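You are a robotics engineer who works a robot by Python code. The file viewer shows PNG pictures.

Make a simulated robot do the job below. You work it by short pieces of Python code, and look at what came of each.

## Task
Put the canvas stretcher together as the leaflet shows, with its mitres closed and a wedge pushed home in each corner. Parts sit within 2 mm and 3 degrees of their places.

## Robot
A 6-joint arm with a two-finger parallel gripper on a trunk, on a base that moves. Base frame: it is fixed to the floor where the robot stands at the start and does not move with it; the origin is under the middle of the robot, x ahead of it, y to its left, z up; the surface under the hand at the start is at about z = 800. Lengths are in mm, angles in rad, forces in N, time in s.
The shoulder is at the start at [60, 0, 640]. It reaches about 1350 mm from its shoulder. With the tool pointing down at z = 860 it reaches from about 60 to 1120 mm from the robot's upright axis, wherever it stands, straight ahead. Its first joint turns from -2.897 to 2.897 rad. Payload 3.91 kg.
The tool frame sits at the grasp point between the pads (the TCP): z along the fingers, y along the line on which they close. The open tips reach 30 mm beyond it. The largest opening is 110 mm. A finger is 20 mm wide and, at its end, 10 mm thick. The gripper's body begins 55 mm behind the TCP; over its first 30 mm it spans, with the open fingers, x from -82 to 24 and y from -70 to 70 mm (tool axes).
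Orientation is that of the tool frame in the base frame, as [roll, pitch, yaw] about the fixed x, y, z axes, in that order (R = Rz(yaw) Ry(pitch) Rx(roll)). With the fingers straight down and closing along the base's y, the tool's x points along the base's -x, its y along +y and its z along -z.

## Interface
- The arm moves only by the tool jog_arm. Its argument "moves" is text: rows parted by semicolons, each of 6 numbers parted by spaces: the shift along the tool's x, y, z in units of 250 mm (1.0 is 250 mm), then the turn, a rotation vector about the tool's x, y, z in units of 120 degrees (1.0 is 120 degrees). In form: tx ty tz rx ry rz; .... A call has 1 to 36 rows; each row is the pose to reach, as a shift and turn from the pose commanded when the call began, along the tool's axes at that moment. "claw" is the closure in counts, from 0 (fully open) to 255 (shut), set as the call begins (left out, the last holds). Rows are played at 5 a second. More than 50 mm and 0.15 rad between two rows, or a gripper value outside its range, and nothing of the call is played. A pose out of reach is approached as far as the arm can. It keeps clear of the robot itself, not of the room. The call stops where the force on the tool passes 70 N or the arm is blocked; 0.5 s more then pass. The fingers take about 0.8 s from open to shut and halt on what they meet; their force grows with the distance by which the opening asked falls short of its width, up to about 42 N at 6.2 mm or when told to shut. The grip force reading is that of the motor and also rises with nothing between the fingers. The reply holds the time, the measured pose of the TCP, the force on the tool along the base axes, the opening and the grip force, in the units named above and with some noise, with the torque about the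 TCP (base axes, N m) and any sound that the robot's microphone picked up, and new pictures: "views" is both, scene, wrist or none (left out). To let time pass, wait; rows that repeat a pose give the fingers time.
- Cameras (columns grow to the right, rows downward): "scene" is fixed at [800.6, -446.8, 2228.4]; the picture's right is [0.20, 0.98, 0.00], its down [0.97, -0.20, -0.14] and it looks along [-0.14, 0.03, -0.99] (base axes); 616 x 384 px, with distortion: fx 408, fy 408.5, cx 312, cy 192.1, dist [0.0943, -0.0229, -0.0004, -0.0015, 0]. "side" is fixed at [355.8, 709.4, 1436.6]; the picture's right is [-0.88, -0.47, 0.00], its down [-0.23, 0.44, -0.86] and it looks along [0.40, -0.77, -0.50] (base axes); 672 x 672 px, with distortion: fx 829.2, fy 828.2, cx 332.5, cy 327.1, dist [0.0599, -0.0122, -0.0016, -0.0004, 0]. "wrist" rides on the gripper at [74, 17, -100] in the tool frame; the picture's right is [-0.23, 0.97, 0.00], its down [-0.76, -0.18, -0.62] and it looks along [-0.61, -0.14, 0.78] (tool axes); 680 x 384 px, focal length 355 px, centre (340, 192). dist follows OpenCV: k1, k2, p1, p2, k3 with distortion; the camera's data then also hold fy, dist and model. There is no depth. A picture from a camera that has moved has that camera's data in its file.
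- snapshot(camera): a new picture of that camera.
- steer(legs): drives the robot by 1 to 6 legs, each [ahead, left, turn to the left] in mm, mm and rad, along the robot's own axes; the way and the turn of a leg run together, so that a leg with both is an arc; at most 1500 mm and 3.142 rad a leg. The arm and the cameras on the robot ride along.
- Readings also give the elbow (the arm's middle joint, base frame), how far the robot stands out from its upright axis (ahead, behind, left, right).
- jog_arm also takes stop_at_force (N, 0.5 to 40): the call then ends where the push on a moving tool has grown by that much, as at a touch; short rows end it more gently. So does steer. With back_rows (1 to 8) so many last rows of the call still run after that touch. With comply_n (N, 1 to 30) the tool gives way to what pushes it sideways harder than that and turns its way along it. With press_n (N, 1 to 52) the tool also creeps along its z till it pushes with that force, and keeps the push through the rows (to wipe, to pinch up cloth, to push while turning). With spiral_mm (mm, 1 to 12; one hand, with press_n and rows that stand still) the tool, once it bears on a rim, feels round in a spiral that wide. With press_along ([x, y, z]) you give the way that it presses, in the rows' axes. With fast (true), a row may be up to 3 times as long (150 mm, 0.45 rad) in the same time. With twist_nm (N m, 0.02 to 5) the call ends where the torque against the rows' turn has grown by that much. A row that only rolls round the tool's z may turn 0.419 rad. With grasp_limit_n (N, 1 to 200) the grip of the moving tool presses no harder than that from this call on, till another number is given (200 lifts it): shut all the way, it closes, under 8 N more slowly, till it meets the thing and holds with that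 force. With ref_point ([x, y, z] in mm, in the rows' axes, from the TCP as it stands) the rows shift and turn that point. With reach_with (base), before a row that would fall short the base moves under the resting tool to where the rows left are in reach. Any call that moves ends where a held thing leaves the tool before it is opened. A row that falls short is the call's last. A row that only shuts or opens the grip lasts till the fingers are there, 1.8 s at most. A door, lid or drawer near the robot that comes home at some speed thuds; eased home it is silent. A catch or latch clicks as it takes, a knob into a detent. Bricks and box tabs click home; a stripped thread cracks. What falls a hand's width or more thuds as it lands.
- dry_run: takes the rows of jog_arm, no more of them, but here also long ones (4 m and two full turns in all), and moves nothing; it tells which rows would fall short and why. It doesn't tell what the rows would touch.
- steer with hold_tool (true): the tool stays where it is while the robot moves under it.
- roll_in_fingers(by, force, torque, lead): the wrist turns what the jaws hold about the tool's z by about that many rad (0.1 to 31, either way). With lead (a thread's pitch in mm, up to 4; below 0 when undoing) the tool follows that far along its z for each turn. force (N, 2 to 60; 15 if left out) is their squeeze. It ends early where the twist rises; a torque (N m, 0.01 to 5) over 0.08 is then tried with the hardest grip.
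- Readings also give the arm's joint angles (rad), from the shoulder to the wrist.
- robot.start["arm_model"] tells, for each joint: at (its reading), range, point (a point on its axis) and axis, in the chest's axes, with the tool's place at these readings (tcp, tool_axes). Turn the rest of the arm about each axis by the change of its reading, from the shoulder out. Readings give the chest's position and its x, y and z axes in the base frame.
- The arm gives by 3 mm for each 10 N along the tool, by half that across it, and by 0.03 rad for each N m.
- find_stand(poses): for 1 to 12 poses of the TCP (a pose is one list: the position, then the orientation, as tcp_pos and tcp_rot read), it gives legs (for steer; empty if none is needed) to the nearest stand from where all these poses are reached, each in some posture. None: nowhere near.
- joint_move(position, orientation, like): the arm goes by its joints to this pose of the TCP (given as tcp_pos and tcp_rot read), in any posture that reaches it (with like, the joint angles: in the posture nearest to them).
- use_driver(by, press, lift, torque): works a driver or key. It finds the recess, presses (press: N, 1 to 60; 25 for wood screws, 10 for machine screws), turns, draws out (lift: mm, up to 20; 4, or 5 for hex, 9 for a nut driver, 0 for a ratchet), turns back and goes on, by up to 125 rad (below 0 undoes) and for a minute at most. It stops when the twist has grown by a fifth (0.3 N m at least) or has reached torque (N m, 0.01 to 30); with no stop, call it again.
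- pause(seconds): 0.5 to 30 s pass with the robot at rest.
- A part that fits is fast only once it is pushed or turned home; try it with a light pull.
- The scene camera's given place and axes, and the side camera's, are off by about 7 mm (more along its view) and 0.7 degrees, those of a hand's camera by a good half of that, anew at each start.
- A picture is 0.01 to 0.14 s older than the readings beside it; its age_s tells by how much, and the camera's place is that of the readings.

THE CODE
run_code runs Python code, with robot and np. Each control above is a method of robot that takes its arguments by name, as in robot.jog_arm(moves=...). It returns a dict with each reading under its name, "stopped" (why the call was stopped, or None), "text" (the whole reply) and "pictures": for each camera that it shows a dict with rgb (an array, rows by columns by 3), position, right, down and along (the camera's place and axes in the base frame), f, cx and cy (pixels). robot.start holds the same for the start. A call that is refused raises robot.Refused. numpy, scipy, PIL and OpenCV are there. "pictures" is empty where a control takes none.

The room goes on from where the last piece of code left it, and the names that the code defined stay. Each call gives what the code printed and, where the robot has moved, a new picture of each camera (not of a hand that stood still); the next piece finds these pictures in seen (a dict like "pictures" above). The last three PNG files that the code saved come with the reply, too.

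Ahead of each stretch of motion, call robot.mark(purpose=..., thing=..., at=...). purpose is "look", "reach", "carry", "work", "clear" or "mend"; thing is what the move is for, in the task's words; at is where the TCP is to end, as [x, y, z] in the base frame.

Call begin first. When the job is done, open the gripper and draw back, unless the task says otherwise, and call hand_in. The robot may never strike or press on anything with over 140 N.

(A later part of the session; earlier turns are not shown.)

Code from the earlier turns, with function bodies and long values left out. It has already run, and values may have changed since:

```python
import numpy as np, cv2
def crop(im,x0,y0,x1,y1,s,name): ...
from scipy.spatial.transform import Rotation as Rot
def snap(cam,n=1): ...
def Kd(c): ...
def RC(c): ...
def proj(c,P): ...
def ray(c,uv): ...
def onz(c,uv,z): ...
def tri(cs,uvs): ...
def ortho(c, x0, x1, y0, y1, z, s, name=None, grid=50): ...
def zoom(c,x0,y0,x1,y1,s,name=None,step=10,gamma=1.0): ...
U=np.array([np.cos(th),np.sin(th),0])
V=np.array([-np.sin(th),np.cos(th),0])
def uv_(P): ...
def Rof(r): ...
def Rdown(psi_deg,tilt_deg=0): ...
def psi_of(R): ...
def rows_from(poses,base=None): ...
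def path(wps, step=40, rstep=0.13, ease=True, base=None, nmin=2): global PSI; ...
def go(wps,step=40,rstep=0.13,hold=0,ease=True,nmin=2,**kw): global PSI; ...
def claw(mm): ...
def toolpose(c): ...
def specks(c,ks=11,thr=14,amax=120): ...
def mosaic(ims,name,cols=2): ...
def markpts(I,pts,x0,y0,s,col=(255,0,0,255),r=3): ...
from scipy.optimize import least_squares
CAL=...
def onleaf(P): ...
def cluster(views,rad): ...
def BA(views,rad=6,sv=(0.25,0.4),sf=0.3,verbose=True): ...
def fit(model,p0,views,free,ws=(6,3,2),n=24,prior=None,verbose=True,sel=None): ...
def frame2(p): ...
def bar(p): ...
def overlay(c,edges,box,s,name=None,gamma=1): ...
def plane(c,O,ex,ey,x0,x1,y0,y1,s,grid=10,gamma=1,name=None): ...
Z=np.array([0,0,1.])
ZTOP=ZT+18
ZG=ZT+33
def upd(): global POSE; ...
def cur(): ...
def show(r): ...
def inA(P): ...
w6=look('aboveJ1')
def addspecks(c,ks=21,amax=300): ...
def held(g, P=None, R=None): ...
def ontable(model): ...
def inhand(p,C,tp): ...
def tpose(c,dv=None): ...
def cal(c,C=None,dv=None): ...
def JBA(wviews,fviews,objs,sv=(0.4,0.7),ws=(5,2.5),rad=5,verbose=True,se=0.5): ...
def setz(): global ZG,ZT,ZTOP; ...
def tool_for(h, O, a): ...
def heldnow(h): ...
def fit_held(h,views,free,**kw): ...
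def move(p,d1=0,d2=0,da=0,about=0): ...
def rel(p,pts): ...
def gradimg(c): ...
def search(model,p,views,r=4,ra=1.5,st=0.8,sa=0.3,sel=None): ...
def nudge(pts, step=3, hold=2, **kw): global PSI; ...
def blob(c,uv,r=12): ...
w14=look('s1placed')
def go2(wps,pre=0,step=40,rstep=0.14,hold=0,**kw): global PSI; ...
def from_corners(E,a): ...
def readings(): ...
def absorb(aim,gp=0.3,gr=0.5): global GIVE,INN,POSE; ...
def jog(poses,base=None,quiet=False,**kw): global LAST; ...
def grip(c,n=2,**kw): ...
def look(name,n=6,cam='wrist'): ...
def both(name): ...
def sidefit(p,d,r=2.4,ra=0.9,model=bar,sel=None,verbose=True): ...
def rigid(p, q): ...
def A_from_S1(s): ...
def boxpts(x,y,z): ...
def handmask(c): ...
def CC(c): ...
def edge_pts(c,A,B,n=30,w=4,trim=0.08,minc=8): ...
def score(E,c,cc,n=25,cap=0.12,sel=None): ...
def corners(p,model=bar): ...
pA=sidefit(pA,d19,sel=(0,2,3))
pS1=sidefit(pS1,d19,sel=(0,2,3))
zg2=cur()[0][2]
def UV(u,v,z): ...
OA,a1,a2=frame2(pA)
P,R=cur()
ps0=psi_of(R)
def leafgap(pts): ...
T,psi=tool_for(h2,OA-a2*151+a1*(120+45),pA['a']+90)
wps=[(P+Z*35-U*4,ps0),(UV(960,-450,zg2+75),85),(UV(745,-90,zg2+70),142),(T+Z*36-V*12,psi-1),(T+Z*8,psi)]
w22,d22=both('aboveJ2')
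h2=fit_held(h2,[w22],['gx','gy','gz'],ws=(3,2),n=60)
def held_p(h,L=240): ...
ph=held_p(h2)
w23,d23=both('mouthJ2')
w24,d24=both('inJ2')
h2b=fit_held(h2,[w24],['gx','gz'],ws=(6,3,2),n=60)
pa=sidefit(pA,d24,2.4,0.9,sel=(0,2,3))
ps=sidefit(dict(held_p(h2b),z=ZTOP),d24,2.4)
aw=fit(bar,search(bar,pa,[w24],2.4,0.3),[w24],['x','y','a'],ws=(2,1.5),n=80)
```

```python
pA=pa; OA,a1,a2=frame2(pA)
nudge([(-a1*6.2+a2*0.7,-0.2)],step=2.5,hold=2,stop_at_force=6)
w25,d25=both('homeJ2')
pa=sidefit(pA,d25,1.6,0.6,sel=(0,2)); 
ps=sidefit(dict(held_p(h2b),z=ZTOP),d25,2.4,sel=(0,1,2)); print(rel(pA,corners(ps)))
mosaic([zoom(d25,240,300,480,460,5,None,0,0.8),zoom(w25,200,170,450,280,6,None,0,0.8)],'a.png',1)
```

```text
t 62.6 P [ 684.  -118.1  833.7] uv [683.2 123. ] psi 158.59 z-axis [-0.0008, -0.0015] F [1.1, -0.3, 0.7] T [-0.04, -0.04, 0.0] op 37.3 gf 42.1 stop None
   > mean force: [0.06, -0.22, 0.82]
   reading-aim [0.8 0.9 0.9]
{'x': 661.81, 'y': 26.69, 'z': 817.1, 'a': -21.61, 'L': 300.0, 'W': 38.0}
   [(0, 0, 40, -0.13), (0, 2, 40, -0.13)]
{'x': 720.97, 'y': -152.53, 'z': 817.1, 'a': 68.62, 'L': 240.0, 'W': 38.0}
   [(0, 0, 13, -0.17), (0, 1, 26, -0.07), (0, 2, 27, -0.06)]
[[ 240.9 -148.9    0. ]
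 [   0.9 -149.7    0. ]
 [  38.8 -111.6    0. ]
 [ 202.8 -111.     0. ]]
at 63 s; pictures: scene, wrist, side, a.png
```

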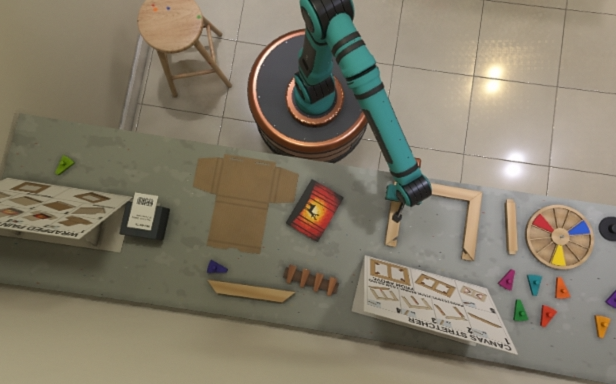

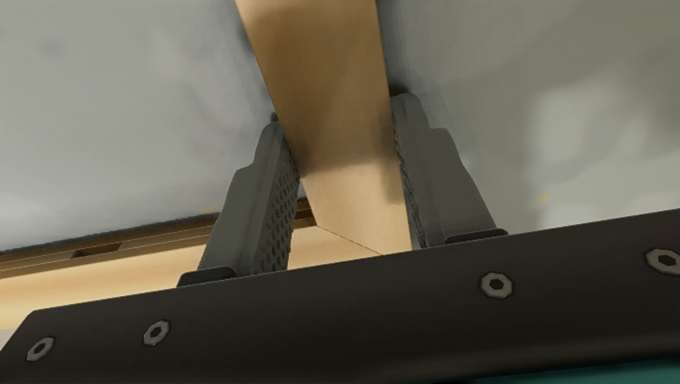

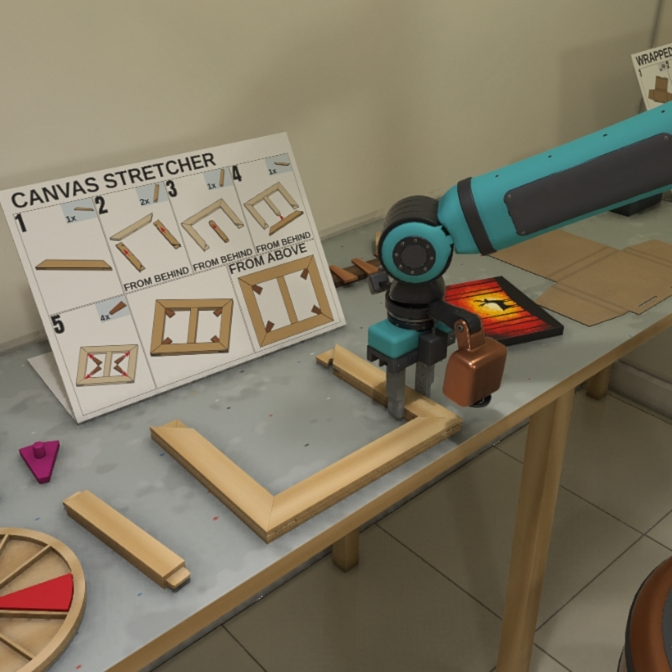

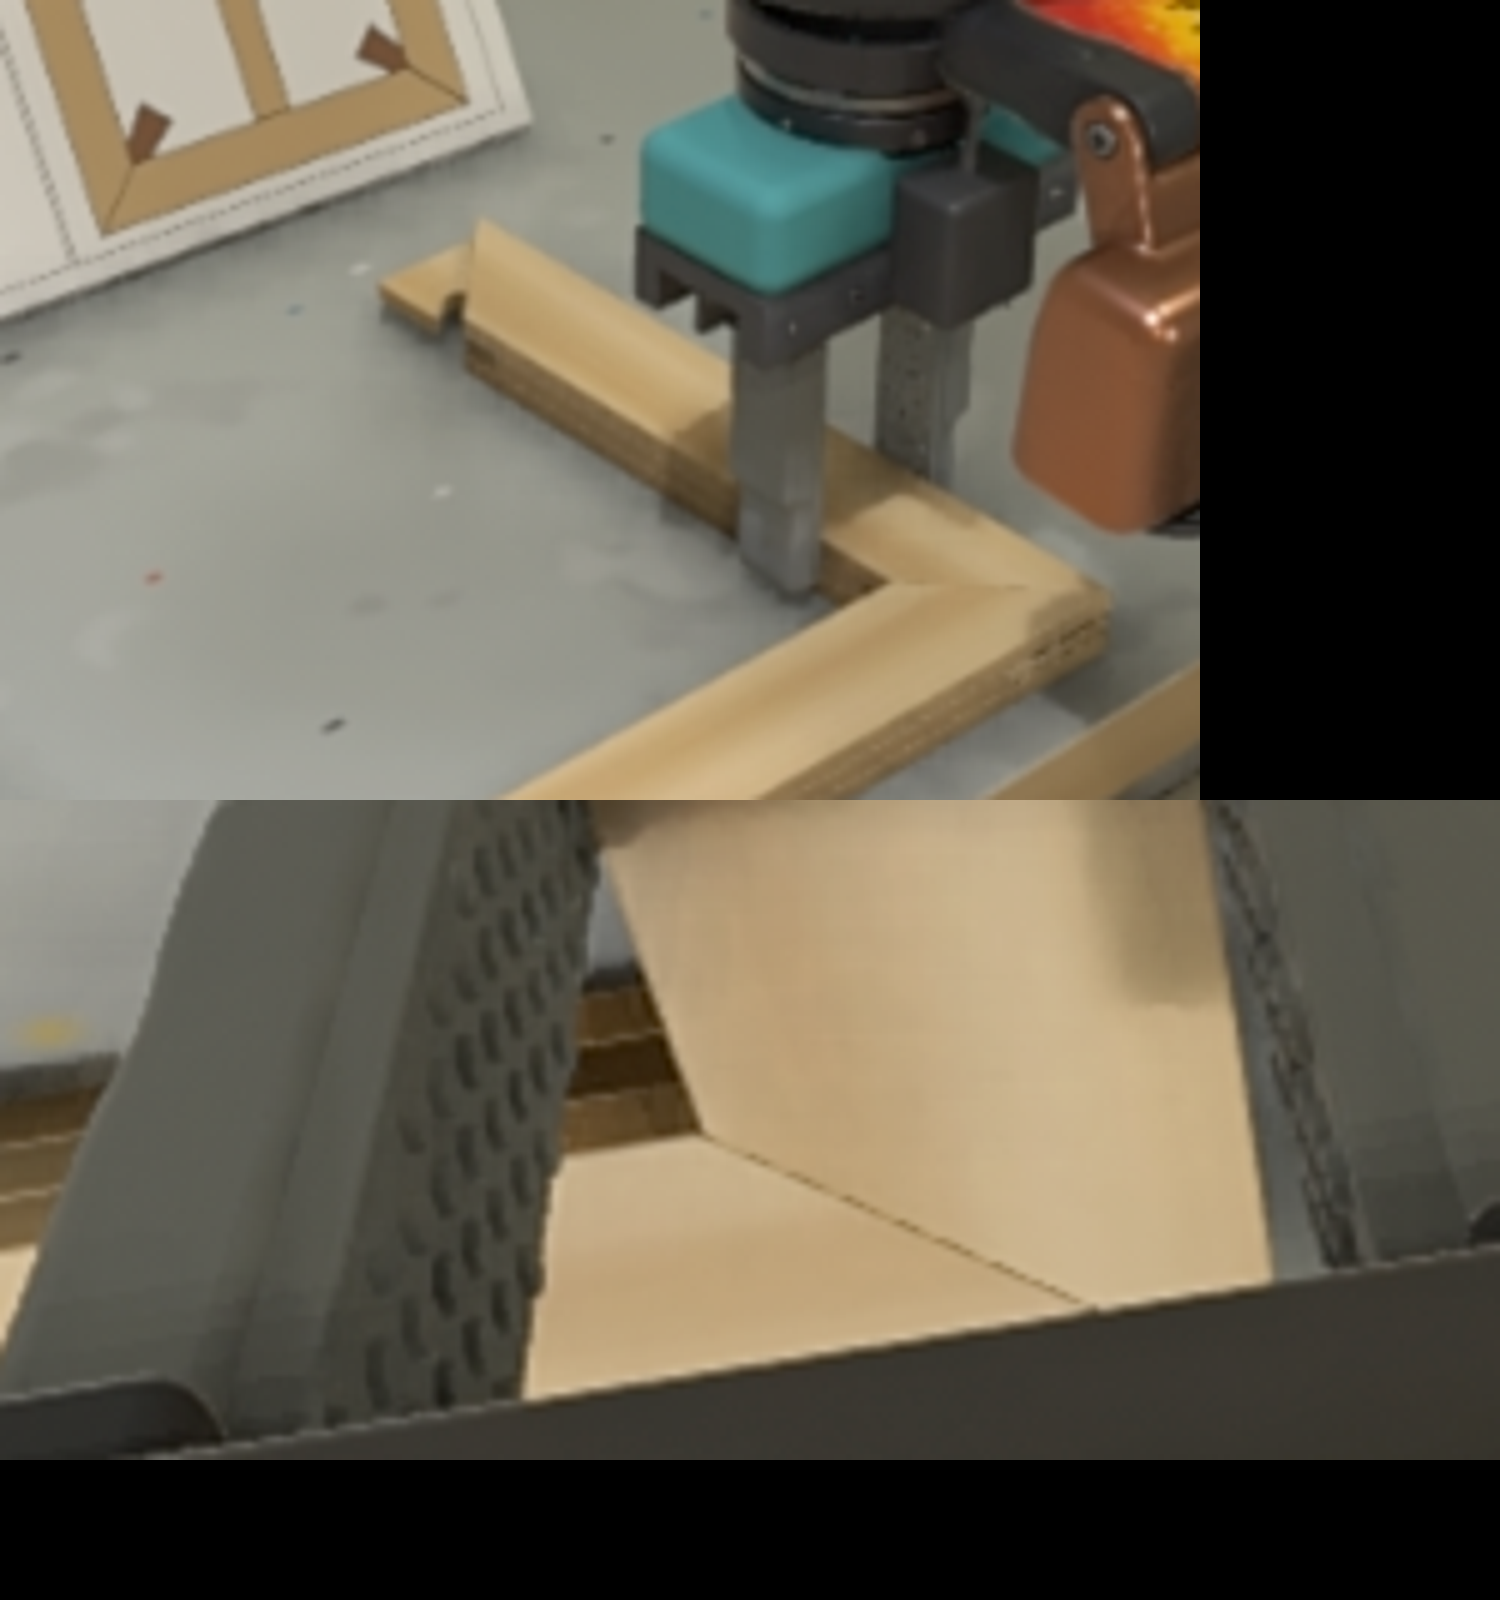

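```python
nudge([(-a2*0.3-a1*0.2,-0.35)],step=2.5,hold=1)
w26,d26=both('squareJ2')
pS2=sidefit(dict(held_p(h2b),z=ZTOP),d26,2.4,sel=(0,1,2)); print(rel(pA,corners(pS2)))
def rect(p):
    O,e1,e2=frame2(p); L,W=p['L'],p['W']
    c=[O-e1*L/2-e2*W/2,O+e1*L/2-e2*W/2,O+e1*L/2+e2*W/2,O-e1*L/2+e2*W/2]
    return [(c[i],c[(i+1)%4]) for i in range(4)]
pC=dict(x=850,y=232,z=ZTOP,a=-12,L=164,W=30)
pC=search(rect,pC,[d26],8,2,1.6,0.5)
pC=fit(rect,pC,[d26],['x','y','a','L','W'],ws=(3,2),n=40)
pC2=fit(rect,pC,[d26,w6,w14],['x','y','a','L','W','z'],ws=(4,2),n=40)
O,e1,e2=frame2(pC)
mosaic([overlay(d26,rect(pC),(50,470,210,600),6),overlay(w6,rect(pC2),(0,0,220,280),3),plane(d26,O-Z*6,e1,e2,-110,-60,-25,25,14,5),plane(w6,O-Z*6,e1,e2,60,110,-25,25,14,5)],'a.png',2)
```

```text
t 63.4 P [ 683.8 -118.1  833.8] uv [682.9 122.9] psi 158.27 z-axis [-0.0022, -0.0016] F [-0.2, 0.3, -0.5] T [0.03, 0.05, 0.01] op 37.3 gf 41.6 stop None
   reading-aim [0.1 0.8 0.3]
{'x': 720.33, 'y': -153.28, 'z': 817.1, 'a': 68.22, 'L': 240.0, 'W': 38.0}
   [(0, 0, 15, -0.19), (0, 1, 27, -0.33), (0, 2, 27, -0.06)]
[[ 240.6 -150.7    0. ]
 [   0.6 -149.9    0. ]
 [  38.7 -112.     0. ]
 [ 202.7 -112.5    0. ]]
{'x': 854.66, 'y': 236.69, 'z': 817.1, 'a': -12.71, 'L': 168.12, 'W': 27.93}
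   [(0, 0, 40, 0.0), (0, 1, 35, 0.02), (0, 2, 40, 0.01), (0, 3, 40, -0.03)]
{'x': 854.12, 'y': 236.68, 'z': 816.86, 'a': -12.61, 'L': 166.65, 'W': 27.89}
   [(0, 0, 40, 0.05), (0, 1, 40, 0.96), (0, 2, 40, 0.03), (0, 3, 40, -0.01), (1, 0, 34, -0.19), (1, 1, 11, -0.26), (1, 2, 40, 0.09), (2, 0, 18, 0.89), (2, 2, 12, -0.76), (2, 3, 3, -1.46)]
at 63 s; pictures: scene, wrist, side, a.png
```

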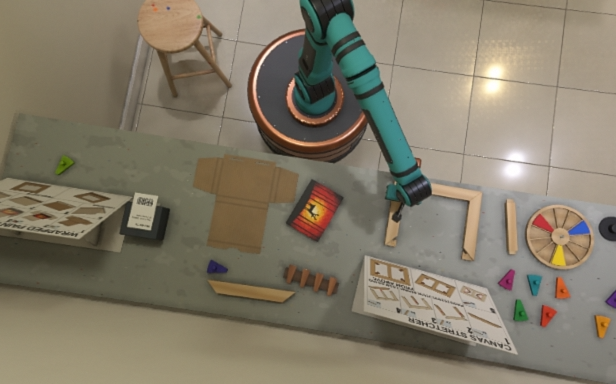

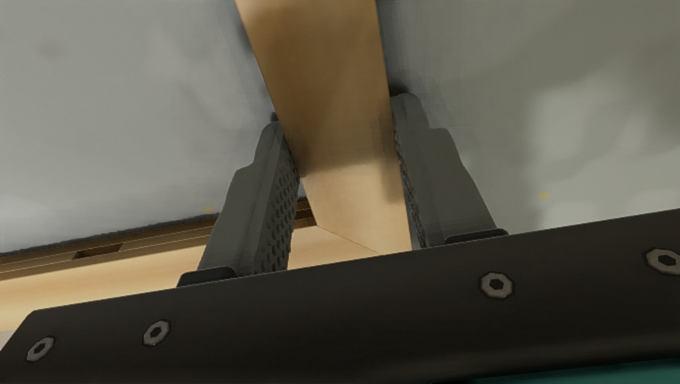

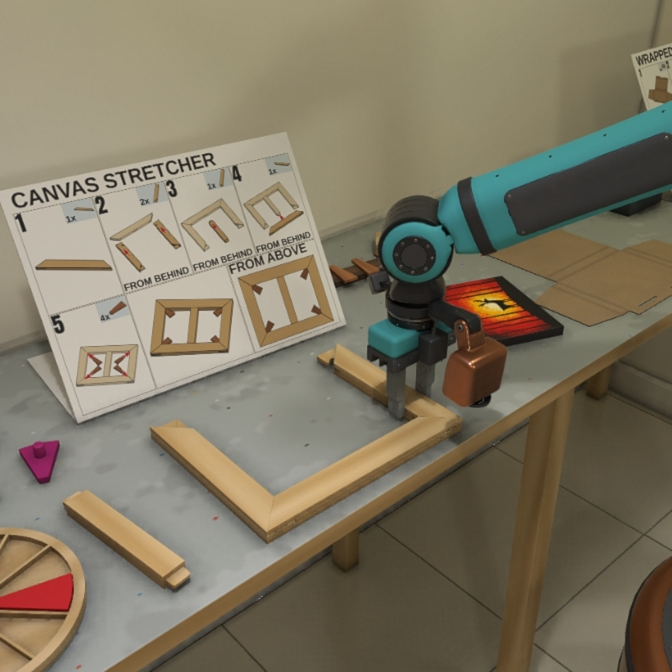

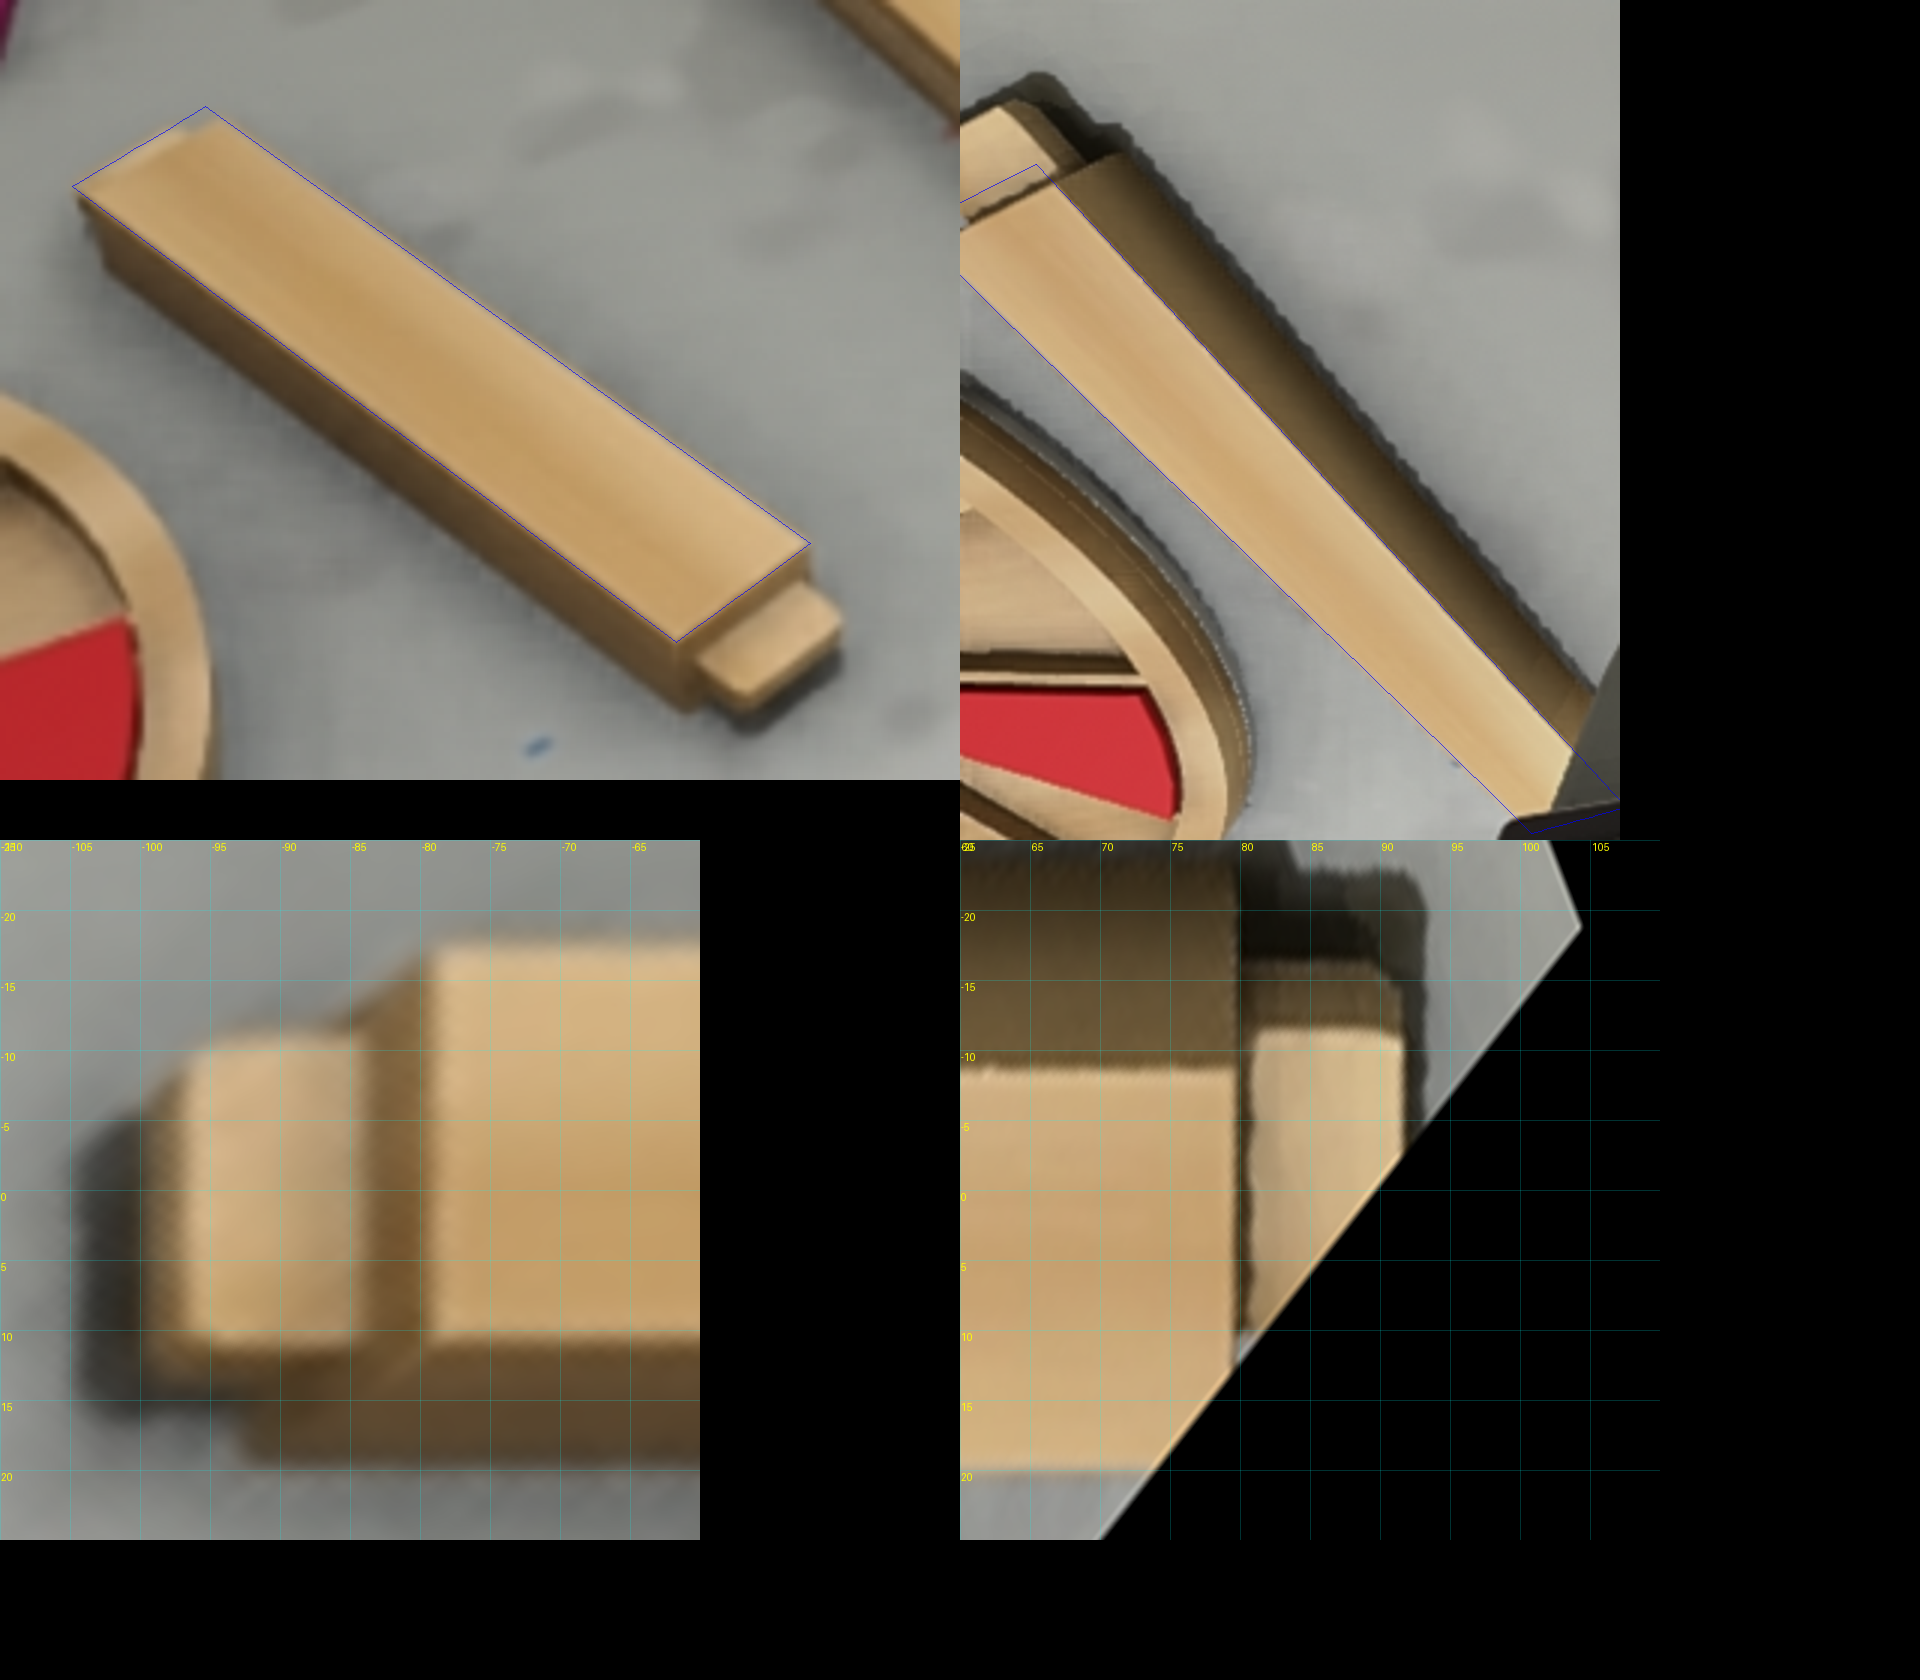

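```python
pC=move(dict(pC,L=164,W=28),-2.0); O,e1,e2=frame2(pC)
G=O-e1*50; G[2]=ZG+0.5; psiG=pC['a']+180; print(G,uv_(G))
P,R=cur(); ps0=psi_of(R)
robot.mark(purpose='reach',thing='crossbar',at=G.tolist())
go2([(P+Z*30,ps0),((P+G)/2+Z*55,(ps0+psiG)/2),(G+Z*36,psiG)],pre=1,step=44,claw=claw(50))
w27,d27=both('aboveC')
cw=fit(rect,search(rect,pC,[w27],3.2,0.9),[w27],['x','y','a'],ws=(2,1.5),n=60)
print(pC)
pA=sidefit(dict(pA),d27,0.8,0.3,sel=(0,2)) if False else pA
overlay(w27,rect(cw),(0,0,680,300),2.4,'a.png',0.8)
```

```text
[803.9 248.1 832.2] [670.6 508.1 832.2]
t 66.6 P [804.2 248.8 869.2] uv [670.6 508.8] psi 167.30 z-axis [-0.0, 0.0009] F [-0.8, 0.4, 0.2] T [0.03, 0.01, -0.01] op 50.5 gf 0.1 stop None
   reading-aim [0.4 1.2 1.9]
{'x': 854.62, 'y': 235.77, 'z': 817.1, 'a': -12.73, 'L': 164.0, 'W': 28.0}
   [(0, 0, 24, -0.22), (0, 2, 27, -0.23), (0, 3, 23, 0.0)]
{'x': np.float64(852.7043620878571), 'y': np.float64(237.13038194989736), 'z': np.float64(817.1025766852357), 'a': np.float64(-12.706117215532709), 'L': 164, 'W': 28}
at 67 s; pictures: scene, wrist, side, a.png
```

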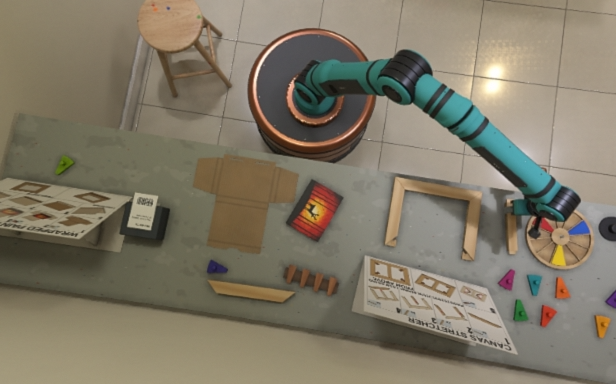

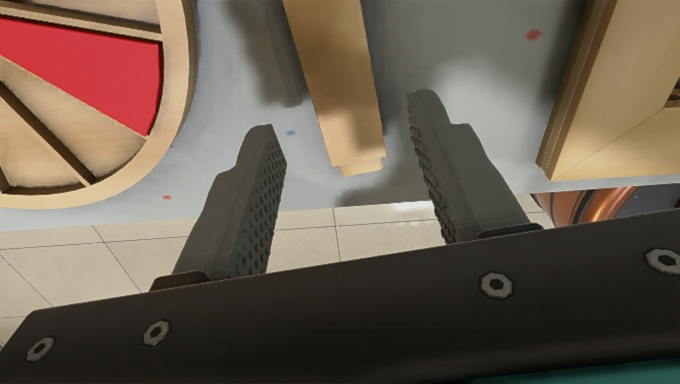

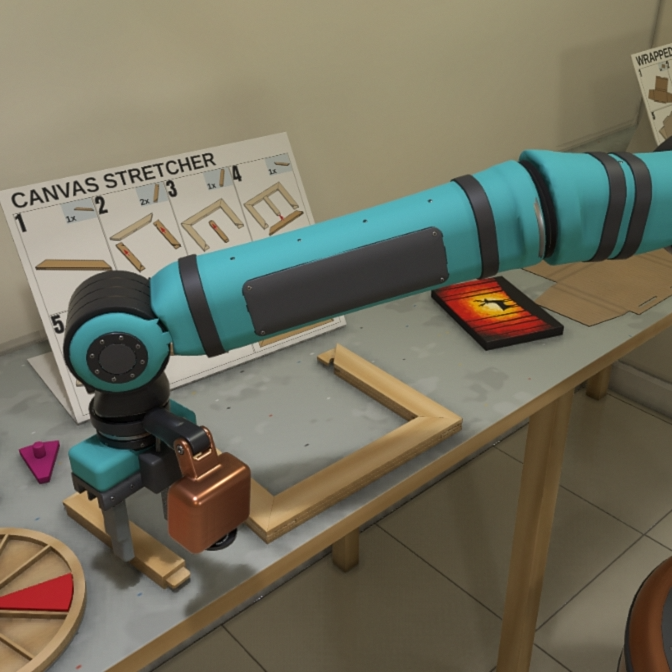

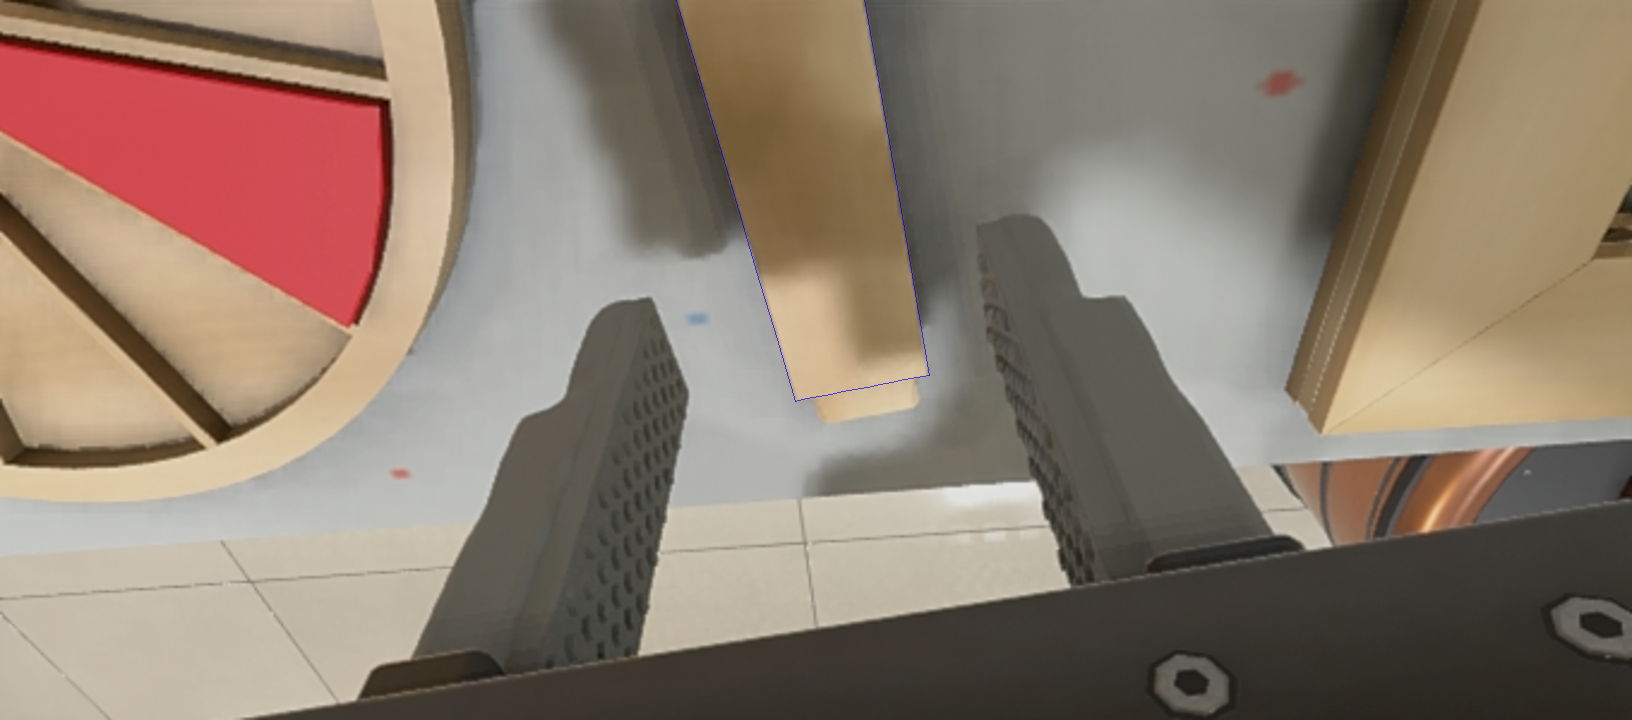

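```python
O,e1,e2=frame2(cw); G=O-e1*51; G[2]=ZG+1.5; psiG=cw['a']+180
go([(G,psiG)],step=18)
grip(255,3)
w28,d28=both('gripC')
def inhand_rect(p,C,tp):
    P,R=tp; Rb=R@Rot.from_rotvec([0,p['ry'],p['rz']]).as_matrix()
    O=P+R@np.array([p['gx'],p['gy'],p['gz']]); e1=Rb[:,0]; e2=-Rb[:,1]; L,W=p['L'],p['W']
    c=[O-e1*L/2-e2*W/2,O+e1*L/2-e2*W/2,O+e1*L/2+e2*W/2,O-e1*L/2+e2*W/2]
    return [(c[i],c[(i+1)%4]) for i in range(4)]
hc=dict(gx=51,gy=0,gz=15.5,ry=0,rz=0,L=164,W=28,e1=np.array([1.,0,0]))
hc=fit(lambda p:inhand_rect(p,CAL,tpose(w28)),hc,[w28],['gx','gy','gz'],ws=(5,3,2),n=60,verbose=False); print(hc)
cs=sidefit(pC,d28,2.4,model=rect,sel=(0,2,3))
def held_c(h):
    E=np.array([e[0] for e in inhand_rect(h,CAL,cur())]); e=E[1]-E[0]; return dict(x=E[:,0].mean(),y=E[:,1].mean(),z=E[:,2].mean(),a=np.degrees(np.arctan2(e[1],e[0])),L=164,W=28)
print(held_c(hc))
overlay(w28,inhand_rect(hc,CAL,tpose(w28)),(200,0,480,280),4,'a.png',0.8)
```

```text
t 67.9 P [805.  246.8 833.1] uv [672.  507.2] psi 167.25 z-axis [-0.0, 0.001] F [0.6, -1.1, -0.4] T [0.01, -0.02, -0.01] op 50.5 gf 0.0 stop None
   reading-aim [ 0.4 -0.8 -0.5]
t 69.3 P [805.4 246.6 833.1] uv [672.5 507.2] psi 167.27 z-axis [0.0002, 0.0017] F [-0.5, -0.6, 0.0] T [0.02, -0.03, 0.01] op 26.7 gf 41.6 stop None
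   > mean force: [-0.05, 0.0, -0.04]
   reading-aim [ 1.5 -0.5  0.1]
{'gx': np.float64(49.00156381768585), 'gy': np.float64(-0.15558649443767933), 'gz': np.float64(15.738358943994553), 'ry': 0, 'rz': 0, 'L': 164, 'W': 28, 'e1': array([1., 0., 0.])}
{'x': 851.78, 'y': 234.76, 'z': 817.1, 'a': -15.44, 'L': 164.0, 'W': 28.0}
   [(0, 3, 19, 0.0)]
{'x': np.float64(853.276727461265), 'y': np.float64(235.99881741346402), 'z': np.float64(817.3667502252728), 'a': np.float64(-12.72891695694326), 'L': 164, 'W': 28}
at 69 s; pictures: scene, wrist, side, a.png
```

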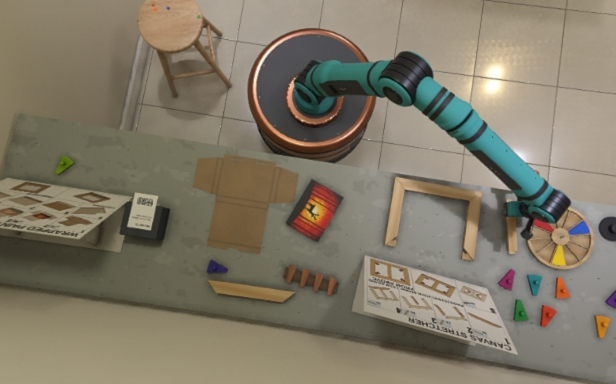

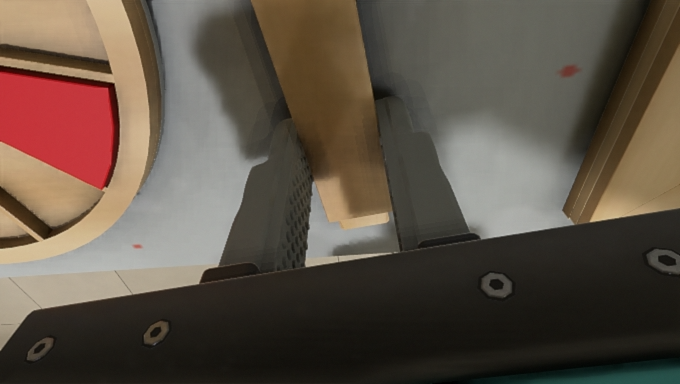

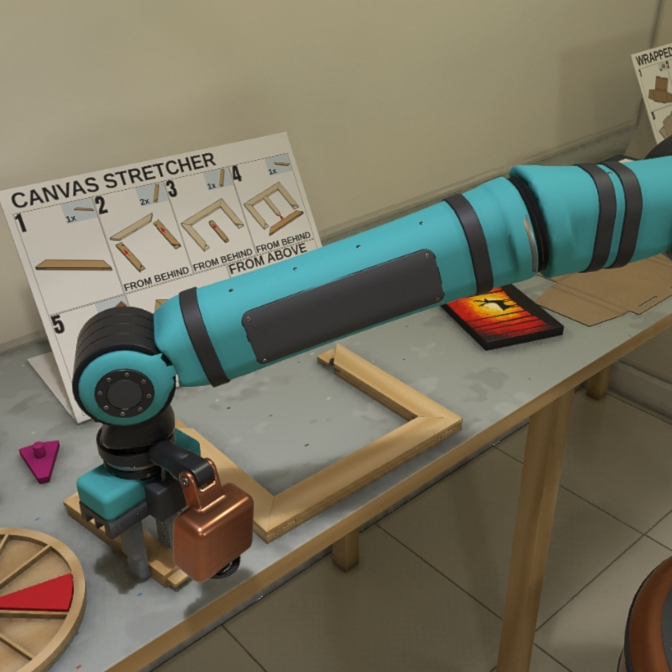

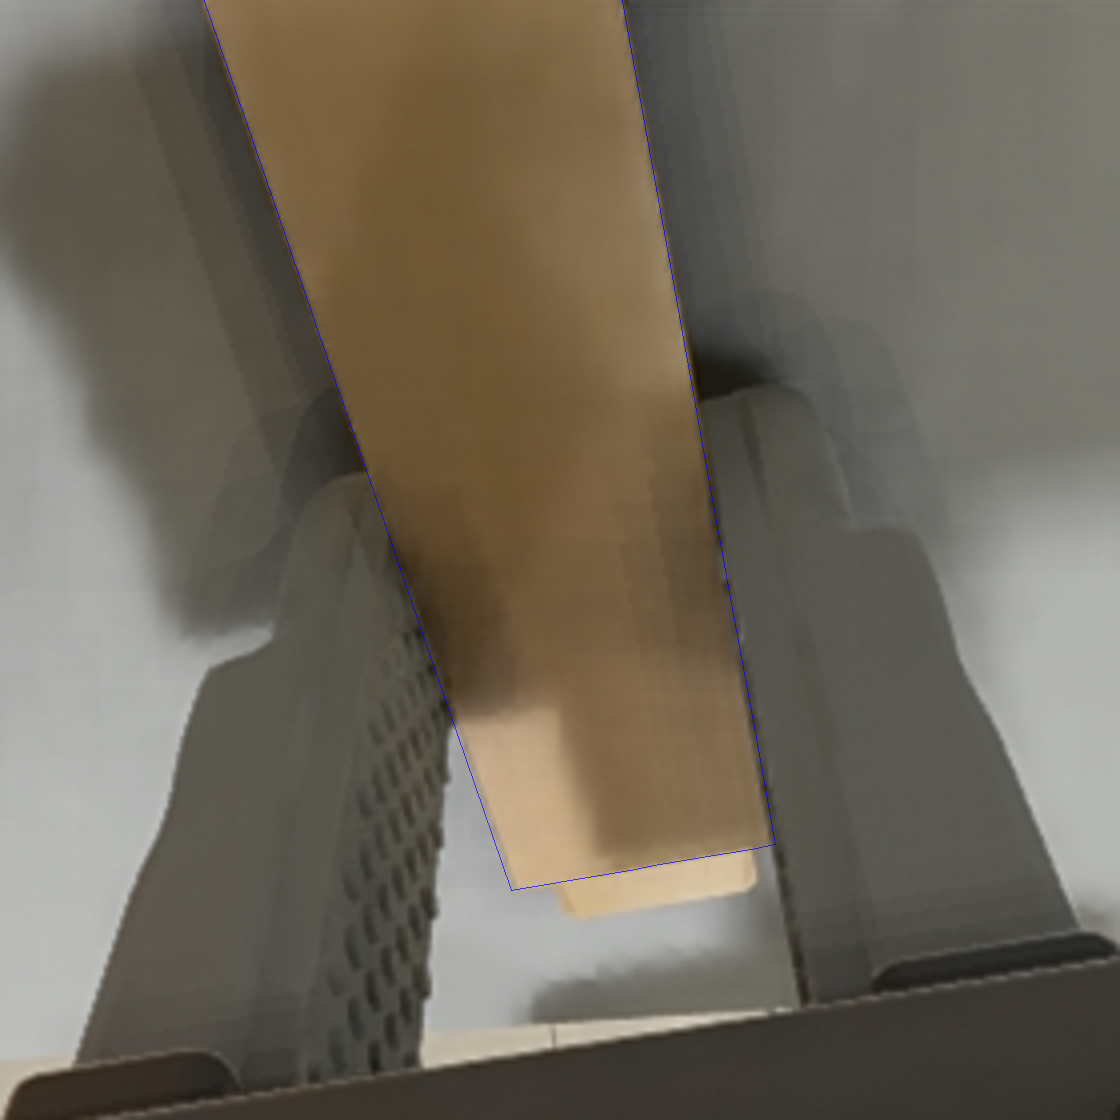

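```python
zgc=cur()[0][2]; OA,a1,a2=frame2(pA); psi=pA['a']+180
T=OA+a1*(120+19-hc['gx']); T[2]=zgc
P,R=cur(); ps0=psi_of(R)
robot.mark(purpose='carry',thing='crossbar',at=(T-a1*19).tolist())
go2([(P+Z*30,ps0),((P+T)/2+Z*48,(ps0+psi)/2),(T+Z*30+a2*15,psi),(T+Z*7,psi)],step=40,hold=2)
w29,d29=both('aboveJ3')
hc2=fit(lambda p:inhand_rect(p,CAL,tpose(w29)),hc,[w29],['gx','gy','gz'],ws=(3,2),n=60,verbose=False); print(hc2)
ph=held_c(hc); print(rel(pA,corners(ph,rect)))
cs=sidefit(ph,d29,2.4,model=rect,sel=(0,2,3)); print(rel(pA,corners(cs,rect)))
def mort(p,W=25.):
    O,e1,e2=frame2(p); c=[O+e1*38+e2*s*W/2-Z*z for s,z in [(-1,6),(1,6),(1,12),(-1,12)]]
    return [(c[i],c[(i+1)%4]) for i in range(4)]
mosaic([overlay(d29,rect(cs)+bar(pA),(200,340,440,500),5,None,0.8),overlay(w29,rect(ph)+bar(pA)+mort(pA),(250,170,450,280),7,None,0.7)],'a.png',1)
```

```text
t 71.8 P [746.4  -1.1 840.2] uv [701.8 254.2] psi 158.37 z-axis [0.001, -0.0007] F [0.5, -0.4, -1.3] T [0.02, -0.01, -0.01] op 26.7 gf 42.0 stop None
   > mean force: [0.12, -0.36, -0.86]
   reading-aim [-1.4  2.3  0.1]
{'gx': np.float64(48.93605568133887), 'gy': np.float64(-0.14040303099827106), 'gz': np.float64(15.740517832415684), 'ry': 0, 'rz': 0, 'L': 164, 'W': 28, 'e1': array([1., 0., 0.])}
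[[ 55.9 -13.    7.4]
 [219.9 -13.1   7.4]
 [219.9  14.9   7.4]
 [ 55.9  15.    7.4]]
{'x': 790.33, 'y': -19.01, 'z': 824.48, 'a': -21.12, 'L': 164.0, 'W': 28.0}
   [(0, 2, 26, 0.0), (0, 3, 40, 0.01)]
[[ 54.4 -14.3   7.4]
 [218.4 -13.    7.4]
 [218.2  15.    7.4]
 [ 54.2  13.7   7.4]]
at 72 s; pictures: scene, wrist, side, a.png
```

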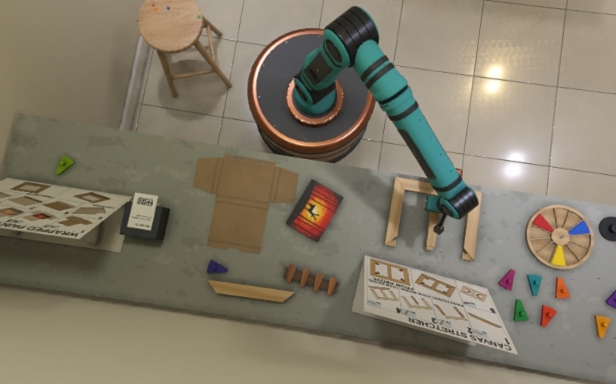

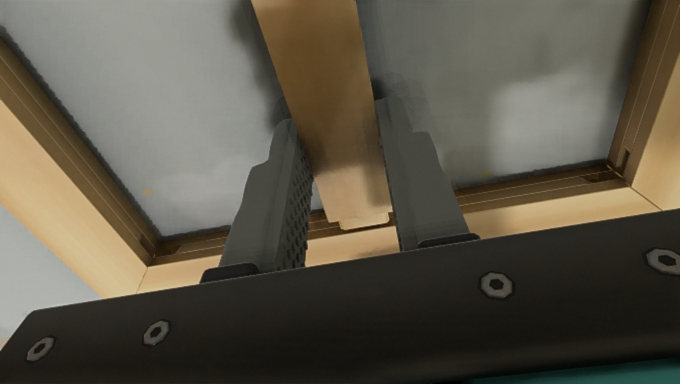

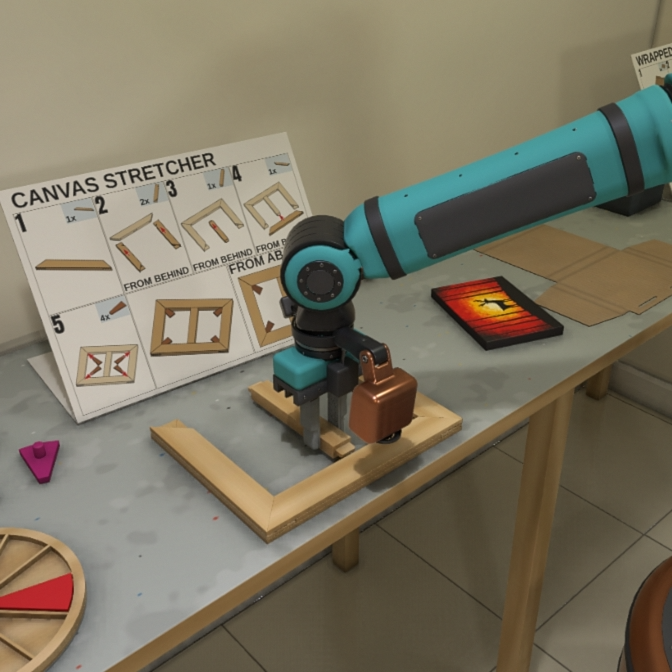

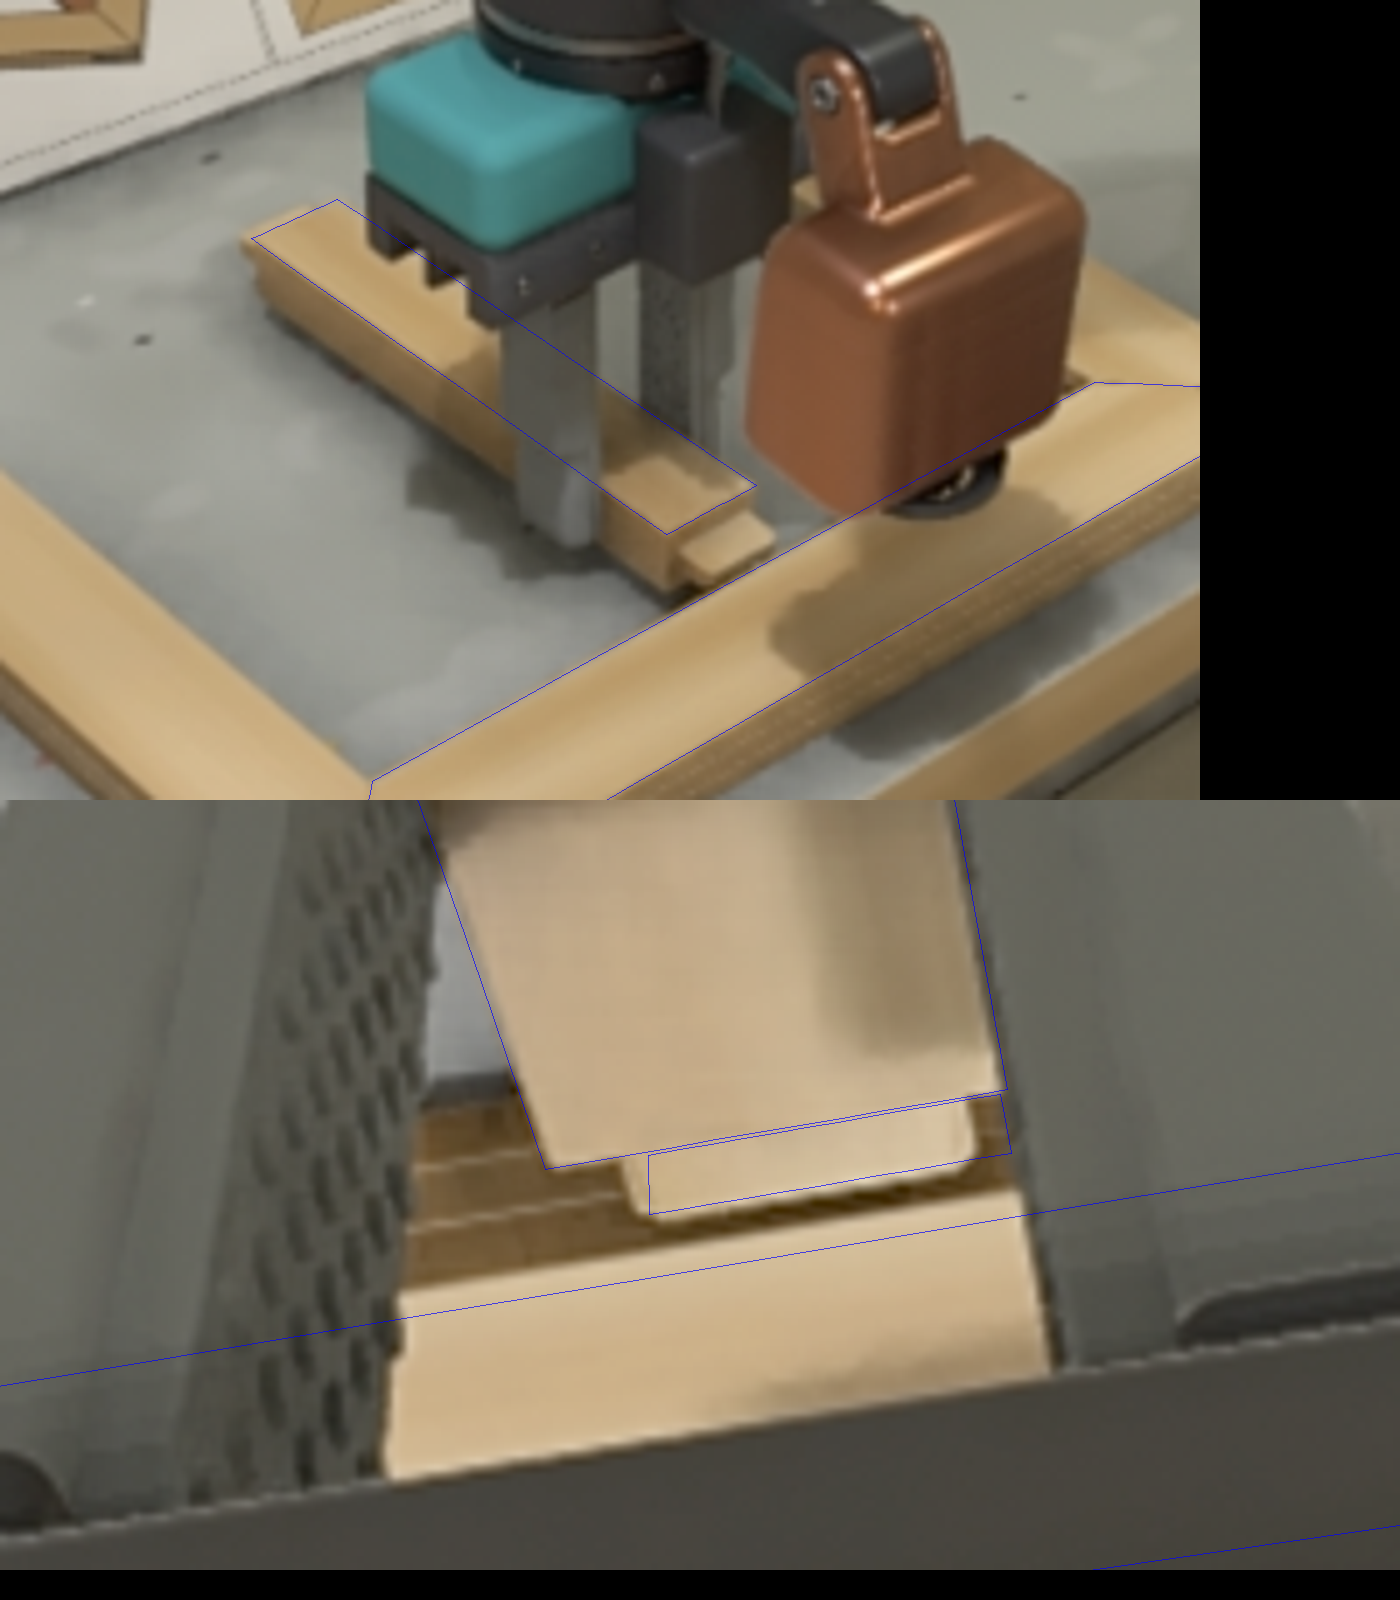

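```python
def locate(w,edges,ws=(7,4,2),n=50,sv=(2,2.5),verbose=True,extra=None):
    dv0=w['dv'].copy(); dv=dv0.copy()
    for wd in ws:
        w['dv']=dv; c=CC(w); ob=[]
        for ei,(A,B) in enumerate(edges):
            e=edge_pts(c,A,B,n,wd,trim=0.03)
            if len(e)>=4: ob.append((ei,np.array([x[0] for x in e]),np.array([x[1] for x in e])))
        def res(x,split=False):
            cc=cal(w,None,x); out=[]
            for ei,t,e in ob:
                A,B=edges[ei]; P=A+(B-A)*t[:,None]; a=proj(cc,P); d=proj(cc,P+(B-A)*1e-3)-a; d/=np.linalg.norm(d,axis=1,keepdims=True)
                out.append(((e-a)[:,0]*-d[:,1]+(e-a)[:,1]*d[:,0]))
            if split: return out
            return np.concatenate([o/0.7 for o in out]+[(x-dv0)/np.repeat(sv,3)])
        s=least_squares(res,dv,loss='cauchy',f_scale=max(1,wd/2)); dv=s.x
    w['dv']=dv
    if verbose: print('locate',np.round(dv-dv0,2),[(o[0],len(o[1]),round(float(np.median(r)),2)) for o,r in zip(ob,res(dv,True))])
    return tpose(w)
pA=sidefit(pA,d29,0.8,0.3,sel=(0,2)); 
pA=fit(bar,pa if False else dict(pA,x=663.45,y=30.8,a=-21.6),[d24],['x','y','a'],ws=(2,1.5),n=50,sel=lambda v,e:e in(0,2,3))
pS1=sidefit(pS1,d29,0.8,0.3,sel=(0,2,3)); print(rel(pA,corners(pS1))); print(rel(pA,corners(pS2)))
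ED=[bar(pA)[2],bar(pA)[0],bar(pS1)[2],bar(pS1)[0],bar(pS2)[2],bar(pS2)[0]]
tp=locate(w29,ED)
E=np.array([e[0] for e in inhand_rect(hc,CAL,tp)]); print(rel(pA,E))
overlay(w29,ED+inhand_rect(hc,CAL,tp)+mort(pA),(0,0,680,340),2.6,'a.png',0.7)
```

```text
{'x': 662.6, 'y': 29.39, 'z': 817.1, 'a': -21.74, 'L': 300.0, 'W': 38.0}
   [(0, 0, 39, -0.12), (0, 2, 24, -0.21)]
{'x': 663.44, 'y': 30.79, 'z': 817.1, 'a': -21.6, 'L': 300.0, 'W': 38.0}
   [(0, 0, 48, -0.14), (0, 2, 50, -0.13), (0, 3, 44, -0.0)]
{'x': 830.7, 'y': 126.85, 'z': 817.1, 'a': -111.56, 'L': 240.0, 'W': 38.0}
   [(0, 0, 40, -0.07), (0, 2, 40, -0.07), (0, 3, 31, 0.0)]
[[  0.1 150.8   0. ]
 [240.1 151.    0. ]
 [202.2 112.9   0. ]
 [ 38.2 112.8   0. ]]
[[ 240.7 -150.6    0. ]
 [   0.7 -149.8    0. ]
 [  38.8 -111.9    0. ]
 [ 202.8 -112.5    0. ]]
locate [-2.   0.6  0.4 -0.6  0.4  2.3] [(0, 29, -0.0), (2, 28, -0.02), (3, 14, -0.04), (4, 16, -0.01)]
[[ 53.9 -13.2   7.7]
 [217.9 -12.9   7.9]
 [217.9  15.1   7.8]
 [ 53.9  14.8   7.6]]
at 72 s; pictures: a.png
```

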